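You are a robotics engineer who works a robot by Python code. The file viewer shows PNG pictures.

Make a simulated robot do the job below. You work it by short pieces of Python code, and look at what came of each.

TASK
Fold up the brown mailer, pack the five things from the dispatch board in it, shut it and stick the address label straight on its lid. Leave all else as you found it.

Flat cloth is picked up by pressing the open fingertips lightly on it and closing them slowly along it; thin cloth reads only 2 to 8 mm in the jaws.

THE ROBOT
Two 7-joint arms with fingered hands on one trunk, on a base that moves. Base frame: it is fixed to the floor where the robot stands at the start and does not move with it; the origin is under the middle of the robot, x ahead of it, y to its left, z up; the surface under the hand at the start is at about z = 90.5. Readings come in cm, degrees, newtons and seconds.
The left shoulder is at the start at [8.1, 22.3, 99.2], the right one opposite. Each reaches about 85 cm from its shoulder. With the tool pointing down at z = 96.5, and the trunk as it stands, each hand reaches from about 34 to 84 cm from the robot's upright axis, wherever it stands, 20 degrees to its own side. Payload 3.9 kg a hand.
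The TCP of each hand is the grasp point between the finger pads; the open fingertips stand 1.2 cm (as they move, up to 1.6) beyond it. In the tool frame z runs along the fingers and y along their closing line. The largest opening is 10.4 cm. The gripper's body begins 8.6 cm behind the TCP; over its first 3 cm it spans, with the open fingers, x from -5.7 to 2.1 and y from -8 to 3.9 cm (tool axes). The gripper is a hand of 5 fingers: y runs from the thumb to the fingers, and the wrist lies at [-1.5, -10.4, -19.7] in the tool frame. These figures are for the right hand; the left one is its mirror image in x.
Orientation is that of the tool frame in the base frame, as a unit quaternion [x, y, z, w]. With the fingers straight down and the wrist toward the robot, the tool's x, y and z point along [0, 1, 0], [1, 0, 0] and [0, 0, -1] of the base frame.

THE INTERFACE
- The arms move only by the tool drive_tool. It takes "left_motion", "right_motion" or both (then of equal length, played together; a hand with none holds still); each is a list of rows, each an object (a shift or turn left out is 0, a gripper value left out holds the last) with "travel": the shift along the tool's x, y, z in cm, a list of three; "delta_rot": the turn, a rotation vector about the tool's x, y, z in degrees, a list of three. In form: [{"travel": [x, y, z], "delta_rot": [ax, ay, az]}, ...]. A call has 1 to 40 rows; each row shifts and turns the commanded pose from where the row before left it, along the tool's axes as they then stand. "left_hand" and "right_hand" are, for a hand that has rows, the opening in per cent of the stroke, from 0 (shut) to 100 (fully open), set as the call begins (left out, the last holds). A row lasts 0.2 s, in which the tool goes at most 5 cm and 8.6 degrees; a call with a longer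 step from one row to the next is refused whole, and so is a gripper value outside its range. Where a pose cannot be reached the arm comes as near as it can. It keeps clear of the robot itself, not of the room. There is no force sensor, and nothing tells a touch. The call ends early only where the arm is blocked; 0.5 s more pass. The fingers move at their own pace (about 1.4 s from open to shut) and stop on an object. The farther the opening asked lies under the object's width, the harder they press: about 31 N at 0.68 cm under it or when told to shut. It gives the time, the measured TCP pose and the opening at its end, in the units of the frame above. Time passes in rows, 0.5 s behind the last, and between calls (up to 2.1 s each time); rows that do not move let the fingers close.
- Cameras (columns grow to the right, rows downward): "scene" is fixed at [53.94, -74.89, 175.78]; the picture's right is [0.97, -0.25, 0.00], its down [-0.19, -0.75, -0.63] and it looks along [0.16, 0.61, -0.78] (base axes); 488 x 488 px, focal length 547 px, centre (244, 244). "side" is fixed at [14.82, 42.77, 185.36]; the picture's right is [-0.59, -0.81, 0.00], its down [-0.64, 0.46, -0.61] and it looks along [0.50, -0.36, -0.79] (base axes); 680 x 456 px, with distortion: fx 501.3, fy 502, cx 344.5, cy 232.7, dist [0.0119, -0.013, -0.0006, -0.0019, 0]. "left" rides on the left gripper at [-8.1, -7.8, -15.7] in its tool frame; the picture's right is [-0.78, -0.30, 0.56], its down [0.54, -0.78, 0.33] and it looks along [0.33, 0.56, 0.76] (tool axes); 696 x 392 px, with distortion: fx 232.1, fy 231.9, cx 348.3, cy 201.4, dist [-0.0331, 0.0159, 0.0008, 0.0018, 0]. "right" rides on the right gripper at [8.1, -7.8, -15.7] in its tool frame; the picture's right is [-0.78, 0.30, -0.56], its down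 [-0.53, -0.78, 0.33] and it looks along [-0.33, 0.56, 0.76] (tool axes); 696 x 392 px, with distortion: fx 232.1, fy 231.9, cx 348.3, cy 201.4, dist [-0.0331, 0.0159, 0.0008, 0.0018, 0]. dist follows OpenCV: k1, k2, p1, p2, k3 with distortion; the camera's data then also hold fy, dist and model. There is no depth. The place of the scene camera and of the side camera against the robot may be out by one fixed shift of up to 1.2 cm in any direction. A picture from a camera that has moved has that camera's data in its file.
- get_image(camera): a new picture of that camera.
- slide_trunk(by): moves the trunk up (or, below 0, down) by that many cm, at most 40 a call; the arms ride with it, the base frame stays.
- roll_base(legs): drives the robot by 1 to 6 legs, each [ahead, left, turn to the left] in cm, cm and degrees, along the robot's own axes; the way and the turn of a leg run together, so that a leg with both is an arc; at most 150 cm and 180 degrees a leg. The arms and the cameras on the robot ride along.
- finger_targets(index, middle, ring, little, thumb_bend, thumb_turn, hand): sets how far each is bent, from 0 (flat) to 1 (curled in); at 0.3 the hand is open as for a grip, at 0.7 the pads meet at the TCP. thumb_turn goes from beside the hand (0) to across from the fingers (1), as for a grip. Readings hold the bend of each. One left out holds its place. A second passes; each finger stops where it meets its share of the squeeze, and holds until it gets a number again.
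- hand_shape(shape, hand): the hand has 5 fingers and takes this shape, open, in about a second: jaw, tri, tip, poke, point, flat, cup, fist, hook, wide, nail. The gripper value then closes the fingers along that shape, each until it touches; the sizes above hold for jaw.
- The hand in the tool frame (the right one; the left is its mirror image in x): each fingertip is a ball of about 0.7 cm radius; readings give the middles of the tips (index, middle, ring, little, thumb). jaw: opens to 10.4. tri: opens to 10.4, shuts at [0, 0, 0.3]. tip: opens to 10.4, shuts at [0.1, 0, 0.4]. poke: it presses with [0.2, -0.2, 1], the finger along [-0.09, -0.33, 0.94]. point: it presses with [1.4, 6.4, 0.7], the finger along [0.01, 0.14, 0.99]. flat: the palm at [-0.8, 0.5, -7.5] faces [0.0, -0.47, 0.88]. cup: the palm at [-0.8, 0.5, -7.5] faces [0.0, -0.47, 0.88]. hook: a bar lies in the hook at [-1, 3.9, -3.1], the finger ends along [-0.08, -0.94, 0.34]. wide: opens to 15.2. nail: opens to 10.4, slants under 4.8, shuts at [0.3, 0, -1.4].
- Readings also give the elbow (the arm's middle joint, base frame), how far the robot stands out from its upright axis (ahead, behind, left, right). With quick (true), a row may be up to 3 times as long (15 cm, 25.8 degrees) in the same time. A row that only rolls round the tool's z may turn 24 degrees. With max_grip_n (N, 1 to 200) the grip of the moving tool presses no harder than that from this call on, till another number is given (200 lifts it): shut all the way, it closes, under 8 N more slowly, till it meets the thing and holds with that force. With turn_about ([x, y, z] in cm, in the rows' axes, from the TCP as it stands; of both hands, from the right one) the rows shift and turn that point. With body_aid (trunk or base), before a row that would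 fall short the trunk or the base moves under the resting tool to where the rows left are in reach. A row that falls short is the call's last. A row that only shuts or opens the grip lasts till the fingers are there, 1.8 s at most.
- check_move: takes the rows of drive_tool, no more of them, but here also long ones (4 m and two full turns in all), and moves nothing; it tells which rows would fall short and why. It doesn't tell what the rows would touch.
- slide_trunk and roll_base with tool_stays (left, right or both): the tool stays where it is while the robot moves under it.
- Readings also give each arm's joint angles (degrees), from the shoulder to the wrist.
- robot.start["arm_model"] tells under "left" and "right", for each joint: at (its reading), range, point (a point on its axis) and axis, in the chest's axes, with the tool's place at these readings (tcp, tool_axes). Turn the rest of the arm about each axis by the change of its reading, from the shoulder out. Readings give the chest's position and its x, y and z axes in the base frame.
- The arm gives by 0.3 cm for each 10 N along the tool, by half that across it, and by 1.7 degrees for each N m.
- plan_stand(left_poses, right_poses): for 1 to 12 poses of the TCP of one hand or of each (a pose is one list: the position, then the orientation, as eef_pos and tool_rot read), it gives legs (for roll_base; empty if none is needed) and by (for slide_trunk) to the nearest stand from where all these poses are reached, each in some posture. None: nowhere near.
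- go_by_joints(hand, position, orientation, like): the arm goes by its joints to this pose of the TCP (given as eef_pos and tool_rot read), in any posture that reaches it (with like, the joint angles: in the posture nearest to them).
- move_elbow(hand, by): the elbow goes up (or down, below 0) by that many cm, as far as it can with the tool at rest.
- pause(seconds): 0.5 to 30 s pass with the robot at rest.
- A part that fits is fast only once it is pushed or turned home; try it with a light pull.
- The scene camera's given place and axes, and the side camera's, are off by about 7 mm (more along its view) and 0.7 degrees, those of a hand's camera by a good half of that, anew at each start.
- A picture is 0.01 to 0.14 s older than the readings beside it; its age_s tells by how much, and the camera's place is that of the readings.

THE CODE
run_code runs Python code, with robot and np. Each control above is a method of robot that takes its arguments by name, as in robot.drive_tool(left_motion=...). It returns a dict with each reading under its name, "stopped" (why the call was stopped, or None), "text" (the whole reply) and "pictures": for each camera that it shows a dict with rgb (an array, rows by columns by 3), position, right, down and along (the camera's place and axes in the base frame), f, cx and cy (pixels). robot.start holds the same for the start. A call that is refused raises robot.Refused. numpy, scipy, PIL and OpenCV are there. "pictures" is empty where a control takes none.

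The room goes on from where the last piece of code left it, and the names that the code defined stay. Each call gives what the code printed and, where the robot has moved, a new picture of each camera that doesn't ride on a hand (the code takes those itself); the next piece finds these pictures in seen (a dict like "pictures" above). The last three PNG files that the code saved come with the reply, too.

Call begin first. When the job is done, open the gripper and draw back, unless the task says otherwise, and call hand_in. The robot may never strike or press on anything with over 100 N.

Request:
begin()

```text
The code runs in /workdir/runs/start0.
clock: 0.0
left_eef_pos: [56.11, 13.72, 112.74]
left_tool_rot: [0.706, 0.708, -0.001, 0.0]
left_width: 10.36
left_shape: jaw
left_bend: [0.3, 0.3, 0.3, 0.3, 0.3, 0.97]
left_fingertips: [[-0.61, 5.85, 0.29], [1.06, 5.88, 0.42], [2.8, 5.97, 0.11], [4.26, 5.69, -1.85], [0.01, -5.83, 0.22]]
left_joint angles: [123.9, 24.0, -53.0, 81.2, 67.5, -115.4, 46.9]
left_elbow: [36.74, 33.92, 110.51]
right_eef_pos: [44.36, -23.94, 112.54]
right_tool_rot: [0.707, 0.708, 0.0, -0.001]
right_width: 10.37
right_shape: jaw
right_bend: [0.3, 0.3, 0.3, 0.3, 0.3, 0.97]
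right_fingertips: [[0.61, 5.81, 0.29], [-1.08, 5.92, 0.4], [-2.76, 5.92, -0.03], [-4.34, 5.69, -1.98], [-0.04, -5.92, 0.19]]
right_joint angles: [134.0, 49.5, -59.4, 104.1, -88.7, 115.3, -126.5]
right_elbow: [27.08, -46.14, 110.98]
trunk travel left (down, up): [-12.5, 26.6]
robot x, y, heading: [0.08, 0.06, -0.0]
stands out: [63.7, 43.9, 42.1, 54.0]
chest position: [4.51, 0.03, 100.21]
chest axes: [[0.9679, 0.0002, -0.2513], [0.0, 1.0, 0.0006], [0.2513, -0.0006, 0.9679]]
at 0 s; pictures: scene, side
```

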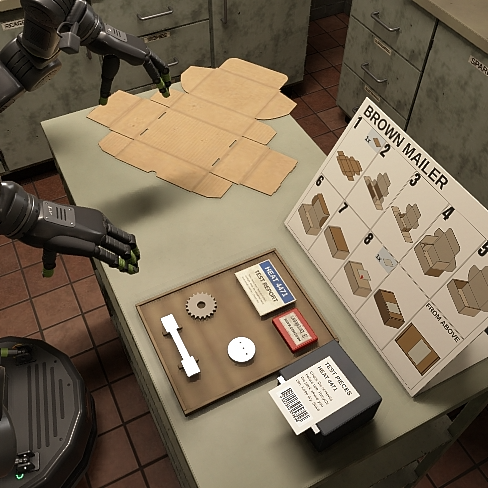

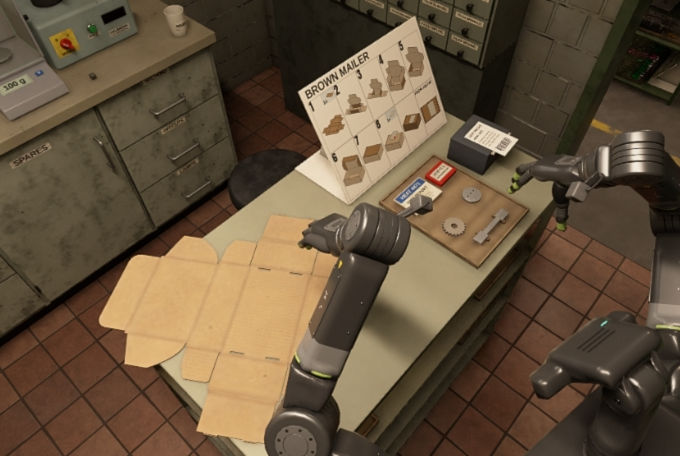

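```python
import numpy as np, cv2, json
from PIL import Image
print(robot.start.keys())
print(robot.start['arm_model'])
P={}
for c in ['scene','side','left','right']:
    r=robot.get_image(camera=c)
    print(r.keys())
    p=r['pictures'][c]
    P[c]=p
    print({k:v for k,v in p.items() if k!='rgb'})
def save(im,name,s=1):
    if s!=1: im=cv2.resize(im,None,fx=s,fy=s,interpolation=cv2.INTER_CUBIC)
    Image.fromarray(im).save(name)
save(P['scene']['rgb'],'scene.png',3)
save(P['left']['rgb'],'left.png',2)
save(P['right']['rgb'],'right.png',2)
```

```text
dict_keys(['stopped', 'text', 'clock', 'left_eef_pos', 'left_tool_rot', 'left_width', 'left_shape', 'left_bend', 'left_fingertips', 'left_joint angles', 'left_elbow', 'right_eef_pos', 'right_tool_rot', 'right_width', 'right_shape', 'right_bend', 'right_fingertips', 'right_joint angles', 'right_elbow', 'trunk travel left (down, up)', 'robot x, y, heading', 'stands out', 'chest position', 'chest axes', 'pictures', 'arm_model'])
{'left': {'at': [123.88, 23.96, -53.0, 81.19, 67.53, -115.36, 46.88], 'range': [[-66.0, 170.0], [-23.0, 147.0], [-147.0, 147.0], [2.0, 144.0], [-164.0, 164.0], [-115.0, 115.0], [-172.0, 172.0]], 'point': [[3.74, 15.42, 0.01], [3.74, 22.37, 0.0], [11.18, 26.36, 5.03], [28.41, 34.22, 18.11], [30.4, 28.87, 26.18], [31.4, 15.33, 41.62], [35.71, 15.33, 38.2]], 'axis': [[-0.0002, -1.0, 0.0006], [-0.5596, 0.0006, 0.8287], [-0.7574, -0.4062, -0.5112], [0.6494, -0.5504, -0.5248], [-0.0487, 0.6586, -0.7509], [-0.4531, -0.6846, -0.571], [-0.7835, 0.0003, 0.6213]], 'slides': [False, False, False, False, False, False, False], 'tcp': [46.48, 13.82, 25.16], 'tool_axes': [[-0.0006, 1.0, -0.0013], [0.9678, 0.001, 0.2518], [0.2518, -0.0011, -0.9678]]}, 'right': {'at': [133.99, 49.55, -59.39, 104.11, -88.72, 115.3, -126.48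], 'range': [[-66.0, 170.0], [-23.0, 147.0], [-147.0, 147.0], [2.0, 144.0], [-164.0, 164.0], [-115.0, 115.0], [-172.0, 172.0]], 'point': [[3.73, -15.29, 0.03], [3.73, -22.24, 0.03], [8.31, -29.72, 4.48], [19.21, -46.05, 16.49], [20.16, -40.21, 24.41], [20.13, -25.25, 38.52], [24.44, -25.25, 35.1]], 'axis': [[-0.0002, -1.0, 0.0006], [0.6964, -0.0006, -0.7177], [0.4655, -0.7608, 0.4523], [-0.8775, -0.33, 0.348], [-0.0014, 0.7275, 0.6861], [-0.499, 0.5941, -0.6309], [0.7841, -0.0005, -0.6206]], 'slides': [False, False, False, False, False, False, False], 'tcp': [35.22, -23.76, 22.07], 'tool_axes': [[0.0001, 1.0, -0.0007], [0.9675, 0.0001, 0.2527], [0.2527, -0.0007, -0.9675]]}}
dict_keys(['stopped', 'text', 'taken', 'pictures'])
{'position': array([ 53.94, -74.89, 175.78]), 'right': array([ 0.9684, -0.2496,  0.    ]), 'down': array([-0.1939, -0.7524, -0.6295]), 'along': array([ 0.1571,  0.6096, -0.777 ]), 'f': 547.3, 'cx': 244.0, 'cy': 244.0, 'age_s': 0.074}
dict_keys(['stopped', 'text', 'taken', 'pictures'])
{'position': array([ 14.82,  42.77, 185.36]), 'right': array([-0.5871, -0.8095,  0.    ]), 'down': array([-0.6403,  0.4644, -0.6118]), 'along': array([ 0.4952, -0.3592, -0.791 ]), 'f': 501.3, 'cx': 344.5, 'cy': 232.7, 'fy': 502.0, 'dist': array([ 0.0119, -0.013 , -0.0006, -0.0019,  0.    ]), 'model': 'radial', 'age_s': 0.103}
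dict_keys(['stopped', 'text', 'taken', 'pictures'])
{'position': array([ 48.29,   5.44, 128.38]), 'right': array([-0.2966, -0.7766, -0.5558]), 'down': array([-0.7777,  0.5341, -0.3313]), 'along': array([ 0.5543,  0.3341, -0.7624]), 'f': 232.1, 'cx': 348.3, 'cy': 201.4, 'fy': 231.9, 'dist': array([-0.0331,  0.0159,  0.0008,  0.0018,  0.    ]), 'model': 'radial', 'age_s': 0.08}
dict_keys(['stopped', 'text', 'taken', 'pictures'])
{'position': array([ 36.56, -15.91, 128.22]), 'right': array([ 0.2977, -0.7764,  0.5555]), 'down': array([-0.777 , -0.5351, -0.3315]), 'along': array([ 0.5546, -0.333 , -0.7625]), 'f': 232.1, 'cx': 348.3, 'cy': 201.4, 'fy': 231.9, 'dist': array([-0.0331,  0.0159,  0.0008,  0.0018,  0.    ]), 'model': 'radial', 'age_s': 0.072}
at 0 s; pictures: scene.png, left.png, right.png
```

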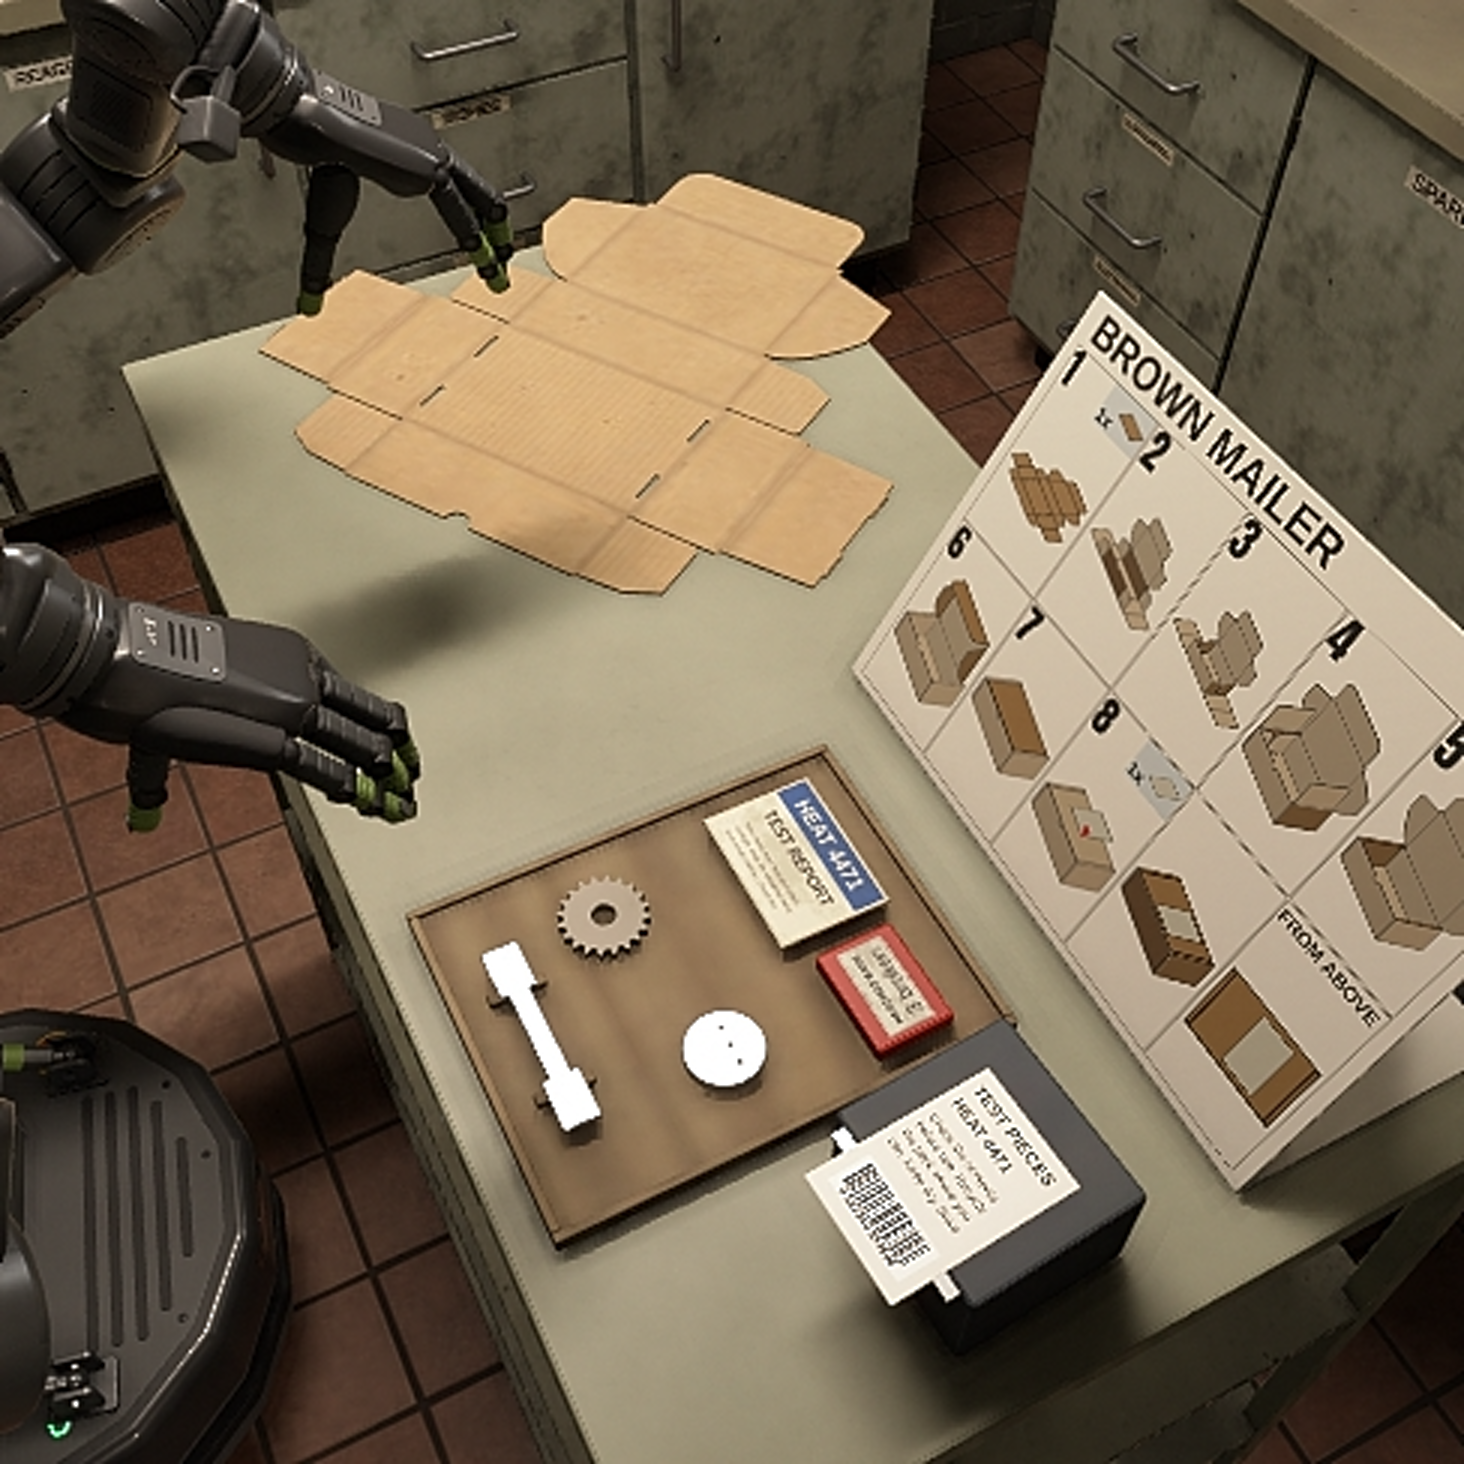

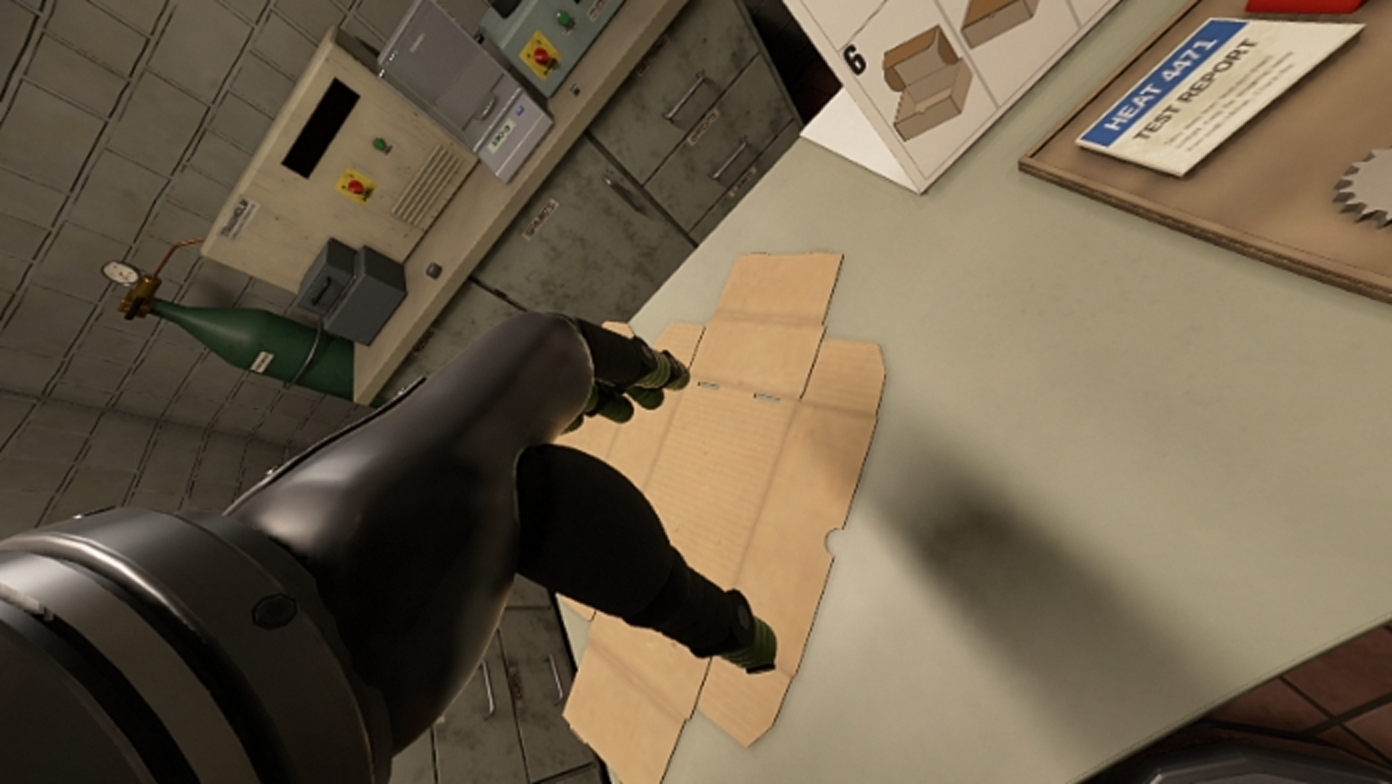

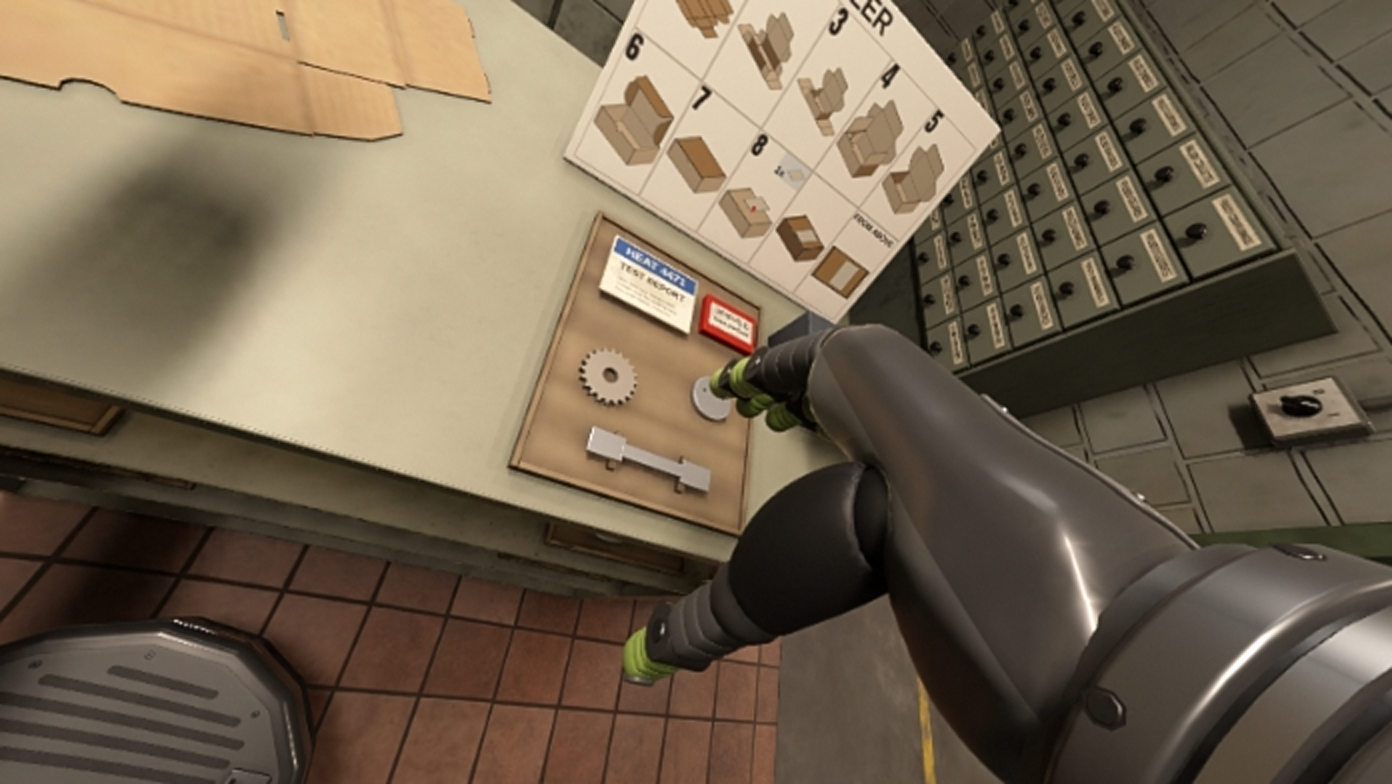

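```python
from scipy.spatial.transform import Rotation as Rot
def proj(p,X):
    X=np.asarray(X,float); d=X-np.asarray(p['position'])
    x=d@p['right']; y=d@p['down']; z=d@p['along']
    z=np.where(z<1e-3,1e-3,z)
    x=x/z;y=y/z
    if 'dist' in p:
        k1,k2,p1,p2,k3=p['dist']; r2=x*x+y*y
        r2c=np.minimum(r2,4.0)
        k=1+k1*r2c+k2*r2c**2+k3*r2c**3
        x,y=x*k+2*p1*x*y+p2*(r2+2*x*x), y*k+p1*(r2+2*y*y)+2*p2*x*y
    return np.stack([p['f']*x+p['cx'],p.get('fy',p['f'])*y+p['cy']],-1)
def ray(p,u,v):
    x=(u-p['cx'])/p['f']; y=(v-p['cy'])/p.get('fy',p['f'])
    if 'dist' in p:
        K=np.array([[p['f'],0,p['cx']],[0,p['fy'],p['cy']],[0,0,1]])
        x,y=cv2.undistortPointsIter(np.array([[[u,v]]],float),K,np.array(p['dist']),None,None,(3,100,1e-9))[0,0]
    d=x*np.array(p['right'])+y*np.array(p['down'])+np.array(p['along'])
    return np.array(p['position']),d/np.linalg.norm(d)
def onz(p,u,v,z):
    o,d=ray(p,u,v); return o+d*(z-o[2])/d[2]
def tri(obs):
    A=np.zeros((3,3));b=np.zeros(3)
    rs=[ray(*o) for o in obs]
    for o,d in rs:
        M=np.eye(3)-np.outer(d,d);A+=M;b+=M@o
    X=np.linalg.solve(A,b)
    return X,[np.linalg.norm(np.cross(X-o,d)) for o,d in rs]
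def top(p,z,x0,x1,y0,y1,s=10,grid=5):
    # picture: up = +x, left = +y
    H=int((x1-x0)*s);W=int((y1-y0)*s)
    r,c=np.mgrid[0:H,0:W]
    X=np.stack([x1-(r+.5)/s,y1-(c+.5)/s,np.full(r.shape,z,float)],-1)
    uv=proj(p,X).astype(np.float32)
    im=cv2.remap(p['rgb'],uv[...,0]-.5,uv[...,1]-.5,cv2.INTER_CUBIC)
    if grid:
        ov=im.copy()
        for x in np.arange(np.ceil(x0/grid)*grid,x1,grid):
            rr=int((x1-x)*s); cv2.line(ov,(0,rr),(W,rr),(0,255,255),1); cv2.putText(im,'%g'%x,(2,rr-2),0,.45,(0,255,255),1); cv2.putText(ov,'%g'%x,(2,rr-2),0,.45,(0,255,255),1)
        for y in np.arange(np.ceil(y0/grid)*grid,y1,grid):
            cc=int((y1-y)*s); cv2.line(ov,(cc,0),(cc,H),(0,255,255),1); cv2.putText(im,'%g'%y,(cc+2,12),0,.45,(0,255,255),1); cv2.putText(ov,'%g'%y,(cc+2,12),0,.45,(0,255,255),1)
        im=cv2.addWeighted(im,.7,ov,.3,0)
    return im
save(top(P['scene'],90.5,30,110,-65,60,11),'t1.png')
save(top(P['side'],90.5,30,110,-65,60,11),'t2.png')
save(P['side']['rgb'],'side.png',2)
```

```text
at 0 s; pictures: t1.png, t2.png, side.png
```

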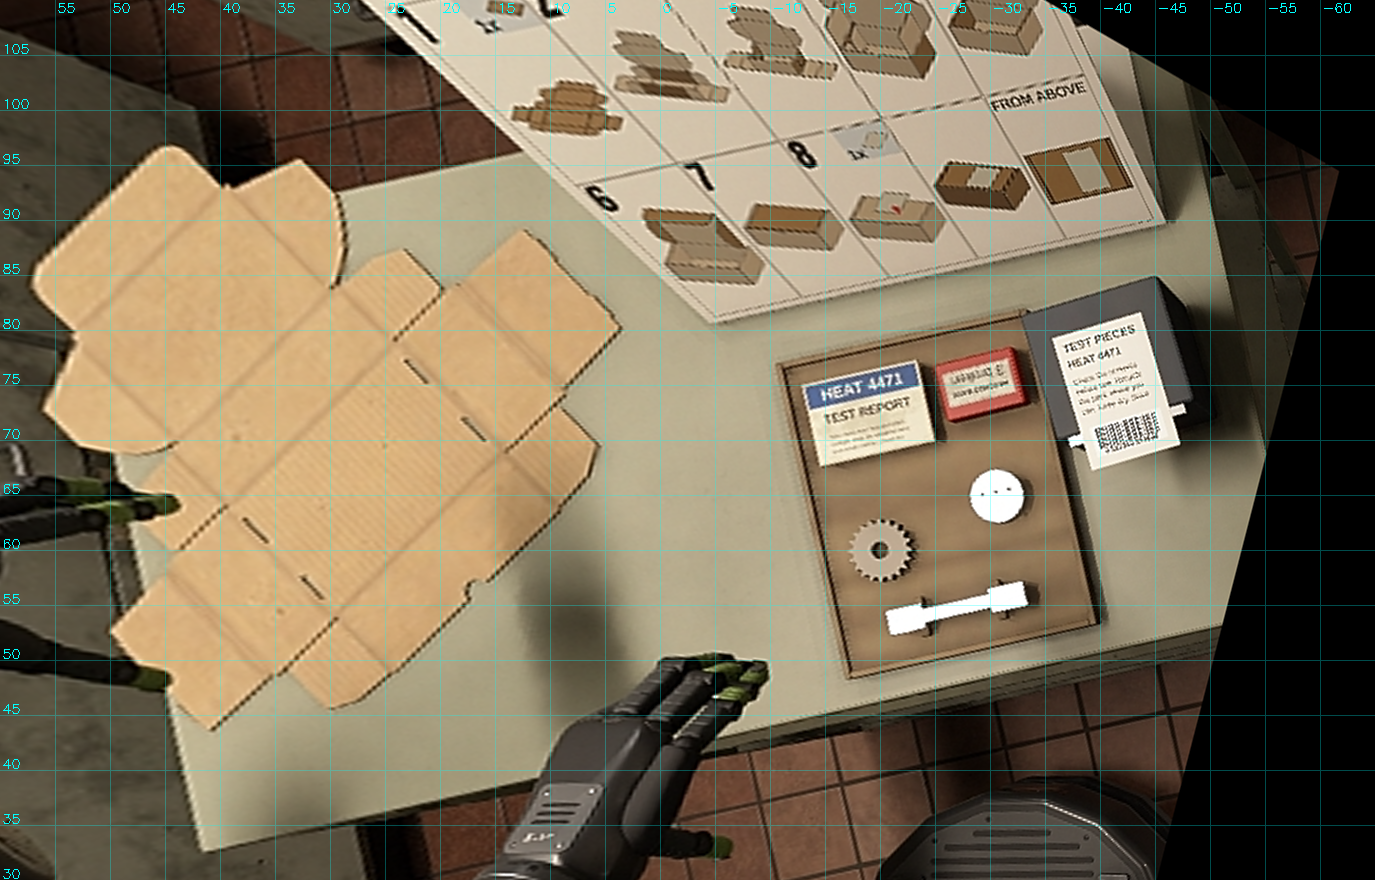

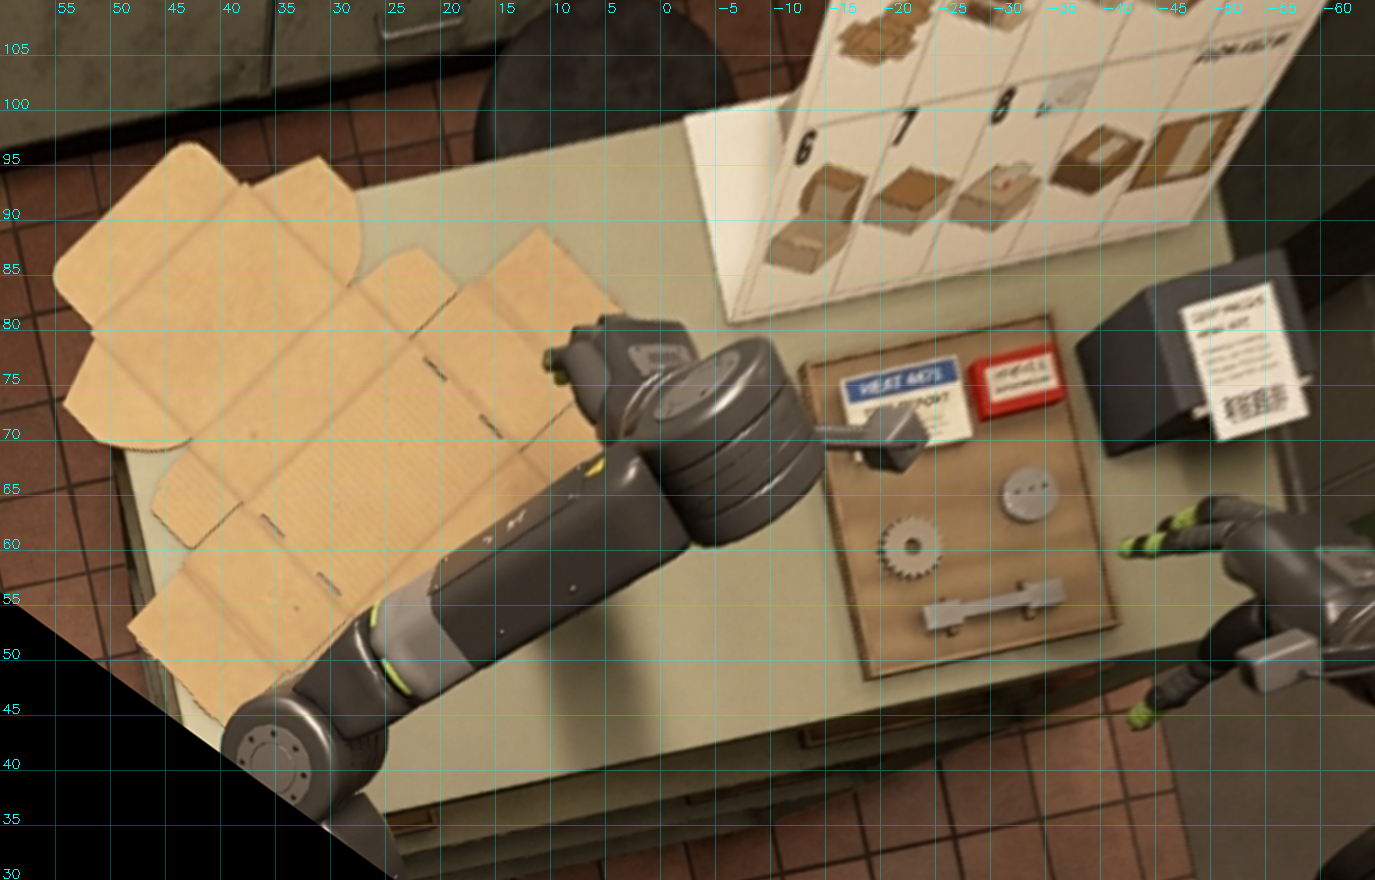

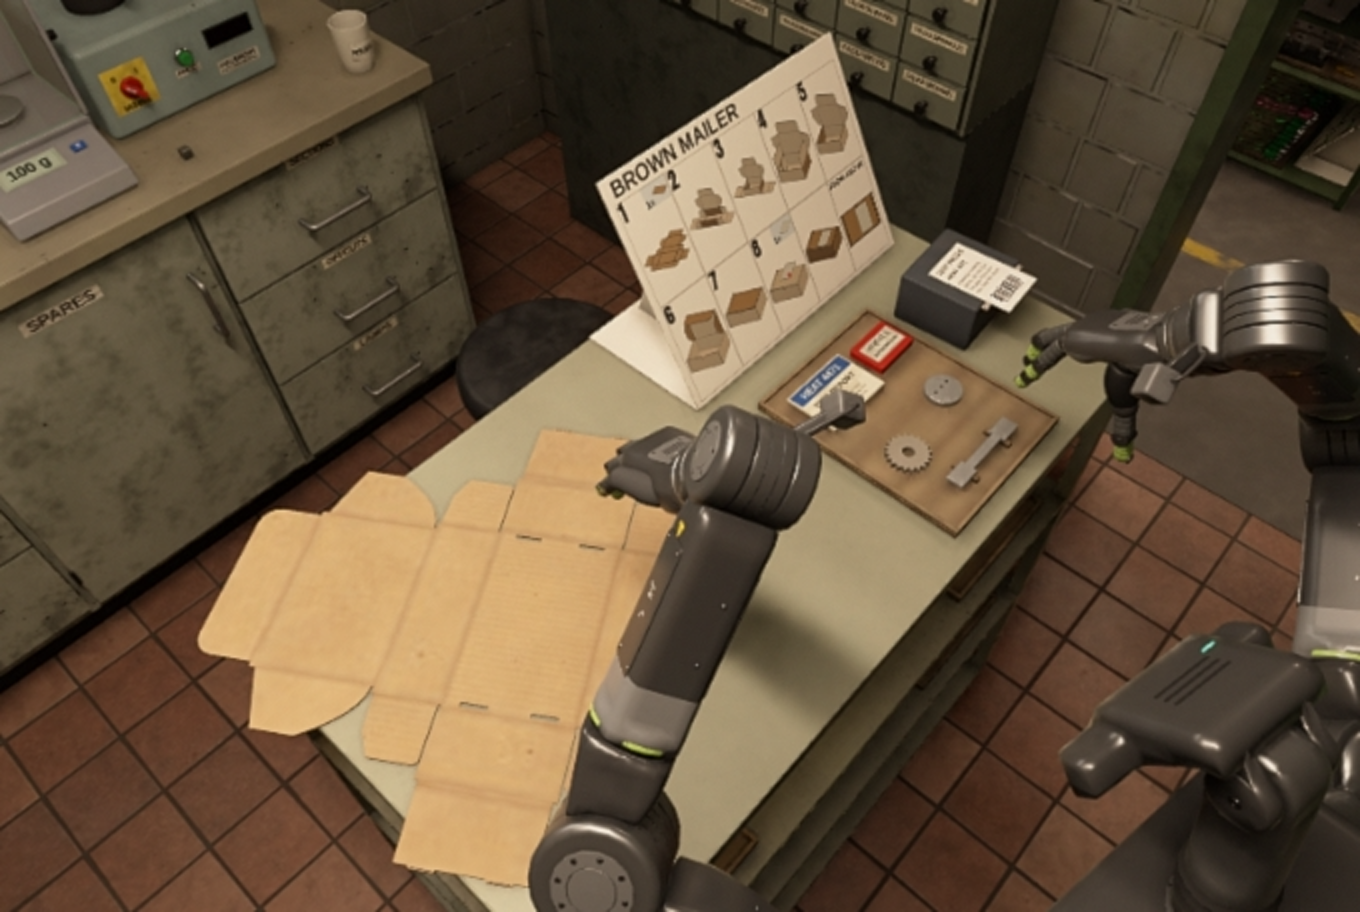

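```python
S,D,R_,L_=P['scene'],P['side'],P['right'],P['left']
TL=tri([(S,1101/3,292/3),(D,597/2,183/2)]);BL=tri([(S,853/3,668/3),(D,697/2,408/2),(R_,566/2,158/2),(L_,921/2,194/2)]);BR=tri([(S,1240/3,1192/3),(D,893/2,246/2),(R_,838/2,322/2)]);TR=tri([(D,832/2,33/2),(R_,1001/2,130/2)])
print(TL,BL,BR,TR,sep='\n')
def rect(p,src,W,H):
    M=cv2.getPerspectiveTransform(np.float32(src),np.float32([[0,0],[0,H],[W,H],[W,0]]))
    return cv2.warpPerspective(p['rgb'],M,(W,H),flags=cv2.INTER_CUBIC)
tl,bl,br=TL[0],BL[0],BR[0];tr=tl+br-bl
save(rect(S,proj(S,np.array([tl,bl,br,tr])),1400,1000),'b1.png')
```

```text
(array([ 94.67266007,  -2.7302489 , 117.59165433]), [np.float64(0.07088251282118993), np.float64(0.07088251282120356)])
(array([80.18215712, -6.41605993, 91.69906485]), [np.float64(0.667444689450358), np.float64(0.5378231758686992), np.float64(0.8996778277578419), np.float64(0.17269263617155983)])
(array([ 88.71674482, -46.97765595,  92.16838714]), [np.float64(0.5216098472366036), np.float64(0.8616965508897911), np.float64(0.79918402704364)])
(array([103.61342689, -44.76821142, 117.2348692 ]), [np.float64(0.34904327423437287), np.float64(0.34904327423437276)])
at 0 s; pictures: b1.png
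```

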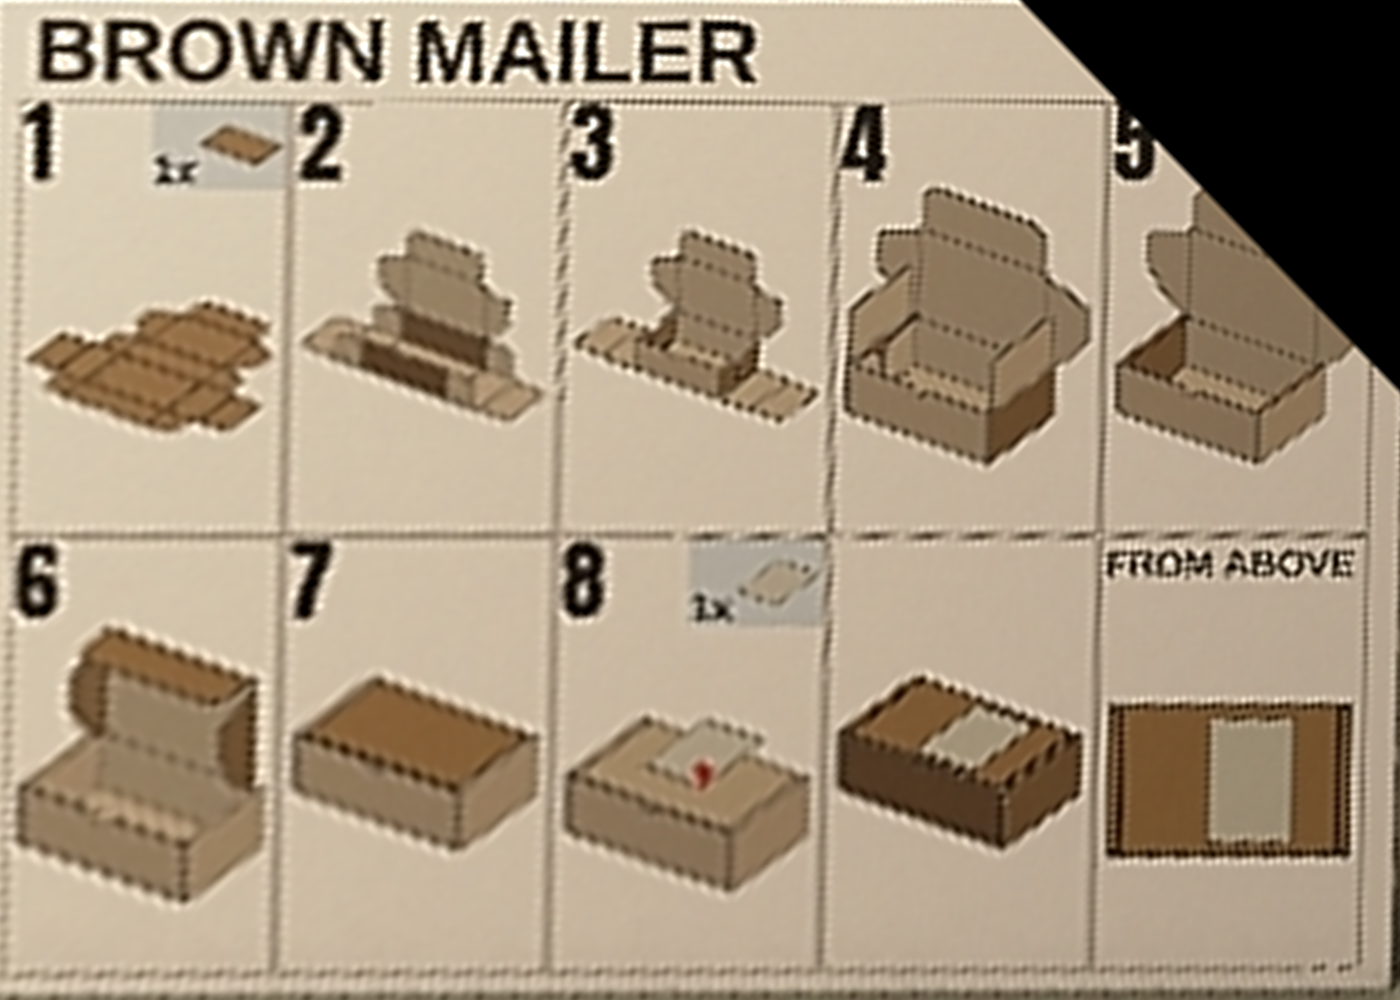

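```python
import time
ST=dict(robot.start)
def upd(r):
    for k,v in r.items():
        if k not in('pictures',): ST[k]=v
    return r
def pose(h):
    return np.array(ST[h+'_eef_pos'],float),Rot.from_quat(ST[h+'_tool_rot'])
r=upd(robot.slide_trunk(by=15))
print(r['text'])
```

```text
clock: 2.5
left_eef_pos: [56.16, 13.77, 127.51]
left_tool_rot: [0.708, 0.707, -0.002, -0.003]
left_width: 10.36
left_shape: jaw
left_bend: [0.3, 0.3, 0.3, 0.3, 0.3, 0.97]
left_fingertips: [[-0.61, 5.85, 0.29], [1.06, 5.88, 0.42], [2.8, 5.97, 0.11], [4.26, 5.69, -1.85], [0.01, -5.83, 0.22]]
left_joint angles: [104.9, 15.6, -41.9, 69.9, 49.7, -115.1, 34.4]
left_elbow: [33.59, 29.92, 123.74]
right_eef_pos: [44.42, -23.92, 127.36]
right_tool_rot: [0.707, 0.707, -0.001, -0.002]
right_width: 10.37
right_shape: jaw
right_bend: [0.3, 0.3, 0.3, 0.3, 0.3, 0.97]
right_fingertips: [[0.61, 5.81, 0.29], [-1.08, 5.92, 0.4], [-2.76, 5.92, -0.03], [-4.34, 5.69, -1.98], [-0.04, -5.92, 0.19]]
right_joint angles: [115.8, 46.0, -58.3, 97.5, -97.4, 112.2, -132.6]
right_elbow: [23.9, -44.66, 126.17]
trunk travel left (down, up): [-27.5, 11.6]
robot x, y, heading: [0.08, 0.06, -0.0]
stands out: [63.8, 38.1, 37.6, 52.7]
chest position: [-1.28, -0.0, 115.91]
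chest axes: [[0.9986, 0.0, -0.0535], [0.0, 1.0, 0.0008], [0.0535, -0.0008, 0.9986]]
at 3 s; pictures: scene, side
```

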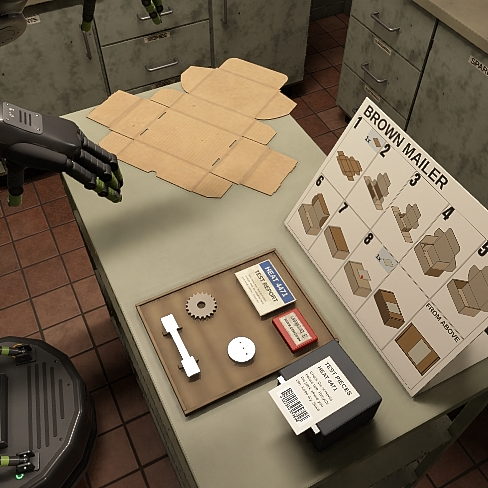

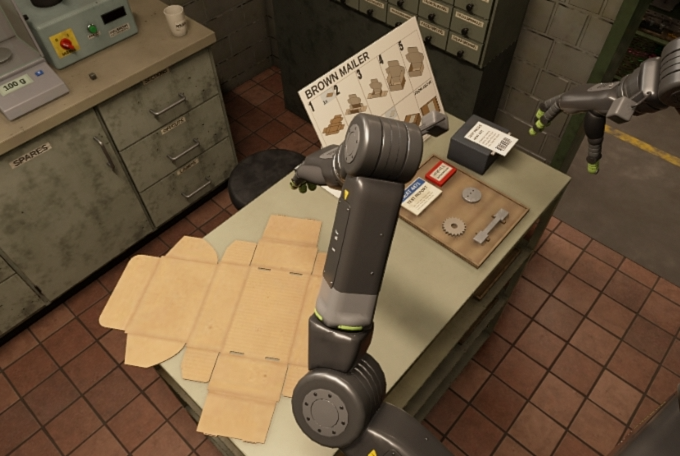

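```python
R0=Rot.from_matrix(np.array([[0,1,0],[1,0,0],[0,0,-1]]).T)
def ori(yaw=0,pitch=0,roll=0):
    return Rot.from_euler('z',yaw,degrees=True)*Rot.from_euler('y',-pitch,degrees=True)*Rot.from_euler('x',roll,degrees=True)*R0
CMD={h:pose(h) for h in('left','right')}
def sync(h=None):
    for k in ([h] if h else ['left','right']): CMD[k]=pose(k)
def nsteps(a,b,v,w):
    d=np.linalg.norm(np.array(b[0])-a[0]); an=np.degrees((a[1].inv()*b[1]).magnitude())
    return max(1,int(np.ceil(max(d/v,an/w)-1e-6)))
def interp(a,b,n):
    rv=(a[1].inv()*b[1]).as_rotvec()
    return [(a[0]+(np.array(b[0],float)-a[0])*i/n,a[1]*Rot.from_rotvec(rv*i/n)) for i in range(1,n+1)]
def torows(a,ps):
    rows=[]
    for b in ps:
        rows.append({'travel':[float(x) for x in a[1].inv().apply(b[0]-a[0])],'delta_rot':[float(x) for x in np.degrees((a[1].inv()*b[1]).as_rotvec())]}); a=b
    return rows
def expand(left,right,v,w):
    W={}
    for h,x in(('left',left),('right',right)):
        if x is not None: W[h]=[x] if isinstance(x,tuple) else list(x)
    n=max(len(x) for x in W.values())
    for h in W: W[h]=W[h]+[W[h][-1]]*(n-len(W[h]))
    cur={h:CMD[h] for h in W}; out={h:[] for h in W}
    for i in range(n):
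        tg={h:(np.array(W[h][i][0],float),W[h][i][1] if W[h][i][1] is not None else cur[h][1]) for h in W}
        k=max(nsteps(cur[h],tg[h],v,w) for h in W)
        for h in W: out[h]+=interp(cur[h],tg[h],k); cur[h]=tg[h]
    return out
def err(h):
    p,R=pose(h); return np.round(p-CMD[h][0],2),round(float(np.degrees((CMD[h][1].inv()*R).magnitude())),1)
def move(left=None,right=None,v=3.0,w=7.0,lh=None,rh=None,quiet=False,**kw):
    out=expand(left,right,v,w); n=len(next(iter(out.values())))
    for i in range(0,n,40):
        a=dict(kw)
        for h in out: a[h+'_motion']=torows(CMD[h],out[h][i:i+40])
        if i==0:
            if lh is not None: a['left_hand']=lh
            if rh is not None: a['right_hand']=rh
        r=upd(robot.drive_tool(**a))
        for h in out: CMD[h]=out[h][i:i+40][-1]
        if r['stopped']:
            print('STOPPED',r['stopped'],{h:err(h) for h in out})
            for h in out: sync(h)
            raise RuntimeError('stopped')
    if not quiet:
        for h in out: print(h,np.round(pose(h)[0],2),'err',*err(h),'w',ST[h+'_width'],'q',np.round(ST[h+'_joint angles']).astype(int))
    return r
def check(left=None,right=None):
    out=expand(left,right,1e3,170)
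    a={h+'_motion':torows(CMD[h],out[h]) for h in out}
    r=robot.check_move(**a); print(r['text']); return r
def grab(*cs):
    for c in cs: P[c]=robot.get_image(camera=c)['pictures'][c]
    return [P[c] for c in cs]
CAMOFF={'right':np.array([8.1,-7.8,-15.7]),'left':np.array([-8.1,-7.8,-15.7])}
Rr=ori(25,25,0)
camp=np.array([66,-28,122.]); 
print(Rr.apply([-0.33,0.56,0.76]), camp-Rr.apply(CAMOFF['right']))
Rr=ori(10,15,0)
print(Rr.apply([-0.33,0.56,0.76]), camp-Rr.apply(CAMOFF['right']))
r=check(right=(np.array([72,-36,112.]),ori(10,20,0)))
print(r.keys())
```

```text
[ 0.89054145  0.05115158 -0.45212769] [ 81.84352848 -29.54940248 111.06739019]
[ 0.78371872 -0.19690003 -0.58916496] [ 78.82803587 -33.96302672 108.85375308]
right hand would fall short: row 1 (row 1: joint 7 at its end (1 is at the shoulder); short by 2.1 cm and 1.0 degrees; another posture of the arm reaches the last pose; with body_aid the robot looks for a place from which the rows are in reach)
right fingertips at the last pose, as now bent (base frame): [[77.3, -34.4, 114.1], [77.7, -36.0, 114.0], [77.8, -37.7, 114.4], [77.3, -39.3, 116.1], [66.5, -36.9, 110.1]]
dict_keys(['stopped', 'text', 'right hand would fall short', 'right fingertips at the last pose, as now bent (base frame)', 'pictures'])
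at 3 s; pictures: scene, side
```

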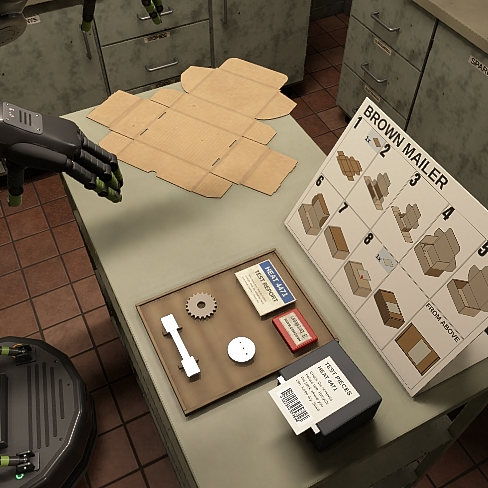

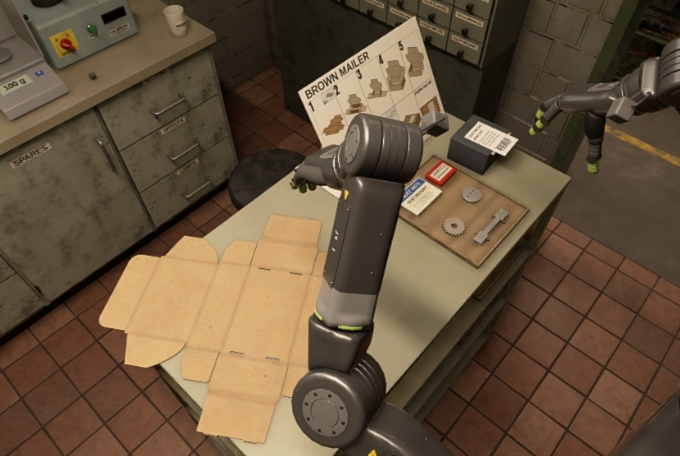

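```python
from scipy.optimize import least_squares
AM=robot.start['arm_model']
def chest():
    return np.array(ST['chest position'],float),np.array(ST['chest axes'],float).T
def _rod(a,t):
    K=np.array([[0,-a[2],a[1]],[a[2],0,-a[0]],[-a[1],a[0],0]]); return np.eye(3)+np.sin(t)*K+(1-np.cos(t))*K@K
_A={h:dict(at=np.array(AM[h]['at']),pt=np.array(AM[h]['point']),ax=np.array(AM[h]['axis'])/np.linalg.norm(AM[h]['axis'],axis=1)[:,None],tcp=np.array(AM[h]['tcp']),R=Rot.from_matrix(np.array(AM[h]['tool_axes']).T).as_matrix(),rg=np.array(AM[h]['range'])) for h in AM}
def fk(h,q,ch=None):
    cp,cR=ch if ch else chest(); A=_A[h]
    R=cR.copy();t=cp.copy();pts=[];axs=[]
    for i in range(7):
        pts.append(R@A['pt'][i]+t); axs.append(R@A['ax'][i])
        Ri=_rod(A['ax'][i],np.radians(q[i]-A['at'][i]))
        t=t+R@(A['pt'][i]-Ri@A['pt'][i]); R=R@Ri
    return R@A['tcp']+t,R@A['R'],np.array(pts),np.array(axs)
for h in('left','right'):
    p,R,pts,axs=fk(h,ST[h+'_joint angles']); print(p,pose(h)[0],np.round(pts,1))
    print(np.round((pts-p)@R,1)); print(np.round(axs@R,2))
def ik(h,p,R,q0,ch=None,wq=0.002,marg=0):
    Rm=R.as_matrix(); rg=_A[h]['rg']; lo=rg[:,0]+marg; hi=rg[:,1]-marg
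    q0=np.clip(np.array(q0,float),lo+.01,hi-.01); mid=rg.mean(1); half=(rg[:,1]-rg[:,0])/2
    def f(q):
        pp,RR,_,_=fk(h,q,ch)
        return np.r_[pp-p,Rot.from_matrix(RR@Rm.T).as_rotvec()*30,wq*(q-q0),0.1*((q-mid)/half)**4]
    s=least_squares(f,q0,bounds=(lo,hi),xtol=1e-4,ftol=1e-5)
    return s.x,np.linalg.norm(s.fun[:6])
print(ik('right',np.array([70,-36,114.]),ori(10,20,0),[90,30,-40,70,50,-90,30]))
```

```text
[ 55.88596221  13.84092016 127.71437809] [ 56.16  13.77 127.51] [[  2.5  15.4 115.7]
 [  2.5  22.4 115.7]
 [ 11.7  25.  117.7]
 [ 33.4  29.9 123.8]
 [ 38.4  25.9 131.3]
 [ 45.5  15.4 147.5]
 [ 48.8  15.3 143.1]]
[[  1.5 -53.4  12.2]
 [  8.5 -53.4  12.2]
 [ 11.1 -44.2  10.2]
 [ 16.  -22.5   4. ]
 [ 12.  -17.5  -3.5]
 [  1.5 -10.4 -19.7]
 [  1.5  -7.1 -15.3]]
[[-1.    0.    0.  ]
 [-0.   -0.21 -0.98]
 [-0.27 -0.94  0.2 ]
 [-0.72  0.34  0.61]
 [ 0.51 -0.34  0.79]
 [-0.83 -0.45  0.34]
 [ 0.   -0.6  -0.8 ]]
[ 44.19378964 -23.78581856 127.59956472] [ 44.42 -23.92 127.36] [[  2.4 -15.3 115.7]
 [  2.4 -22.2 115.7]
 [  8.7 -29.3 118.4]
 [ 24.1 -44.6 126. ]
 [ 28.1 -39.3 133.3]
 [ 33.8 -25.3 147.3]
 [ 37.1 -25.3 142.9]]
[[  8.5 -41.7  11.9]
 [  1.5 -41.7  11.9]
 [ -5.5 -35.5   9.2]
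 [-20.8 -20.1   1.5]
 [-15.5 -16.1  -5.8]
 [ -1.5 -10.4 -19.7]
 [ -1.5  -7.1 -15.3]]
[[-1.   -0.   -0.  ]
 [-0.    0.39  0.92]
 [-0.72  0.64 -0.27]
 [-0.36 -0.68 -0.64]
 [ 0.68  0.27 -0.68]
 [ 0.68 -0.59  0.44]
 [-0.    0.6   0.8 ]]
(array([ 82.35437882,  38.86298307, -35.71779084,  61.65572392,
        57.2378113 , -68.1838419 ,  -2.49691015]), np.float64(0.0006513468669534969))
at 3 s; pictures: none, as the robot has not moved
```

```python
def gbj(h,p,R,like=None):
    a=dict(hand=h,position=[float(x) for x in p],orientation=[float(x) for x in R.as_quat()])
    if like is not None: a['like']=[float(x) for x in like]
    r=upd(robot.go_by_joints(**a)); CMD[h]=(np.array(p,float),R)
    print(h,r['stopped'],pose(h)[0],err(h),np.round(ST[h+'_joint angles']))
    return r
p=np.array([55,-30,125.]);R=ori(0,20,0)
q,e=ik('right',p,R,[90,30,-40,70,50,-90,30]);print(q,e)
gbj('right',p,R,q)
move(right=(np.array([70,-36,113.]),ori(10,20,0)))
grab('right')
save(P['right']['rgb'],'right.png',2)
save(rect(P['right'],proj(P['right'],np.array([tl,bl,br,tr])),1400,1000),'b1.png')
```

```text
[ 92.26596177  48.764762   -40.10310511  98.08928925  56.43012641
 -94.48507962  31.84649066] 0.00047226745839389084
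right None [ 55.12 -30.03 124.89] (array([ 0.12, -0.03, -0.11]), 0.2) [120.  58. -81.  99.  72. -76.  41.]
right [ 69.93 -35.76 112.73] err [-0.07  0.24 -0.27] 0.3 w 10.36 q [104  49 -84  64  84 -49   7]
at 11 s; pictures: scene, side, right.png, b1.png
```

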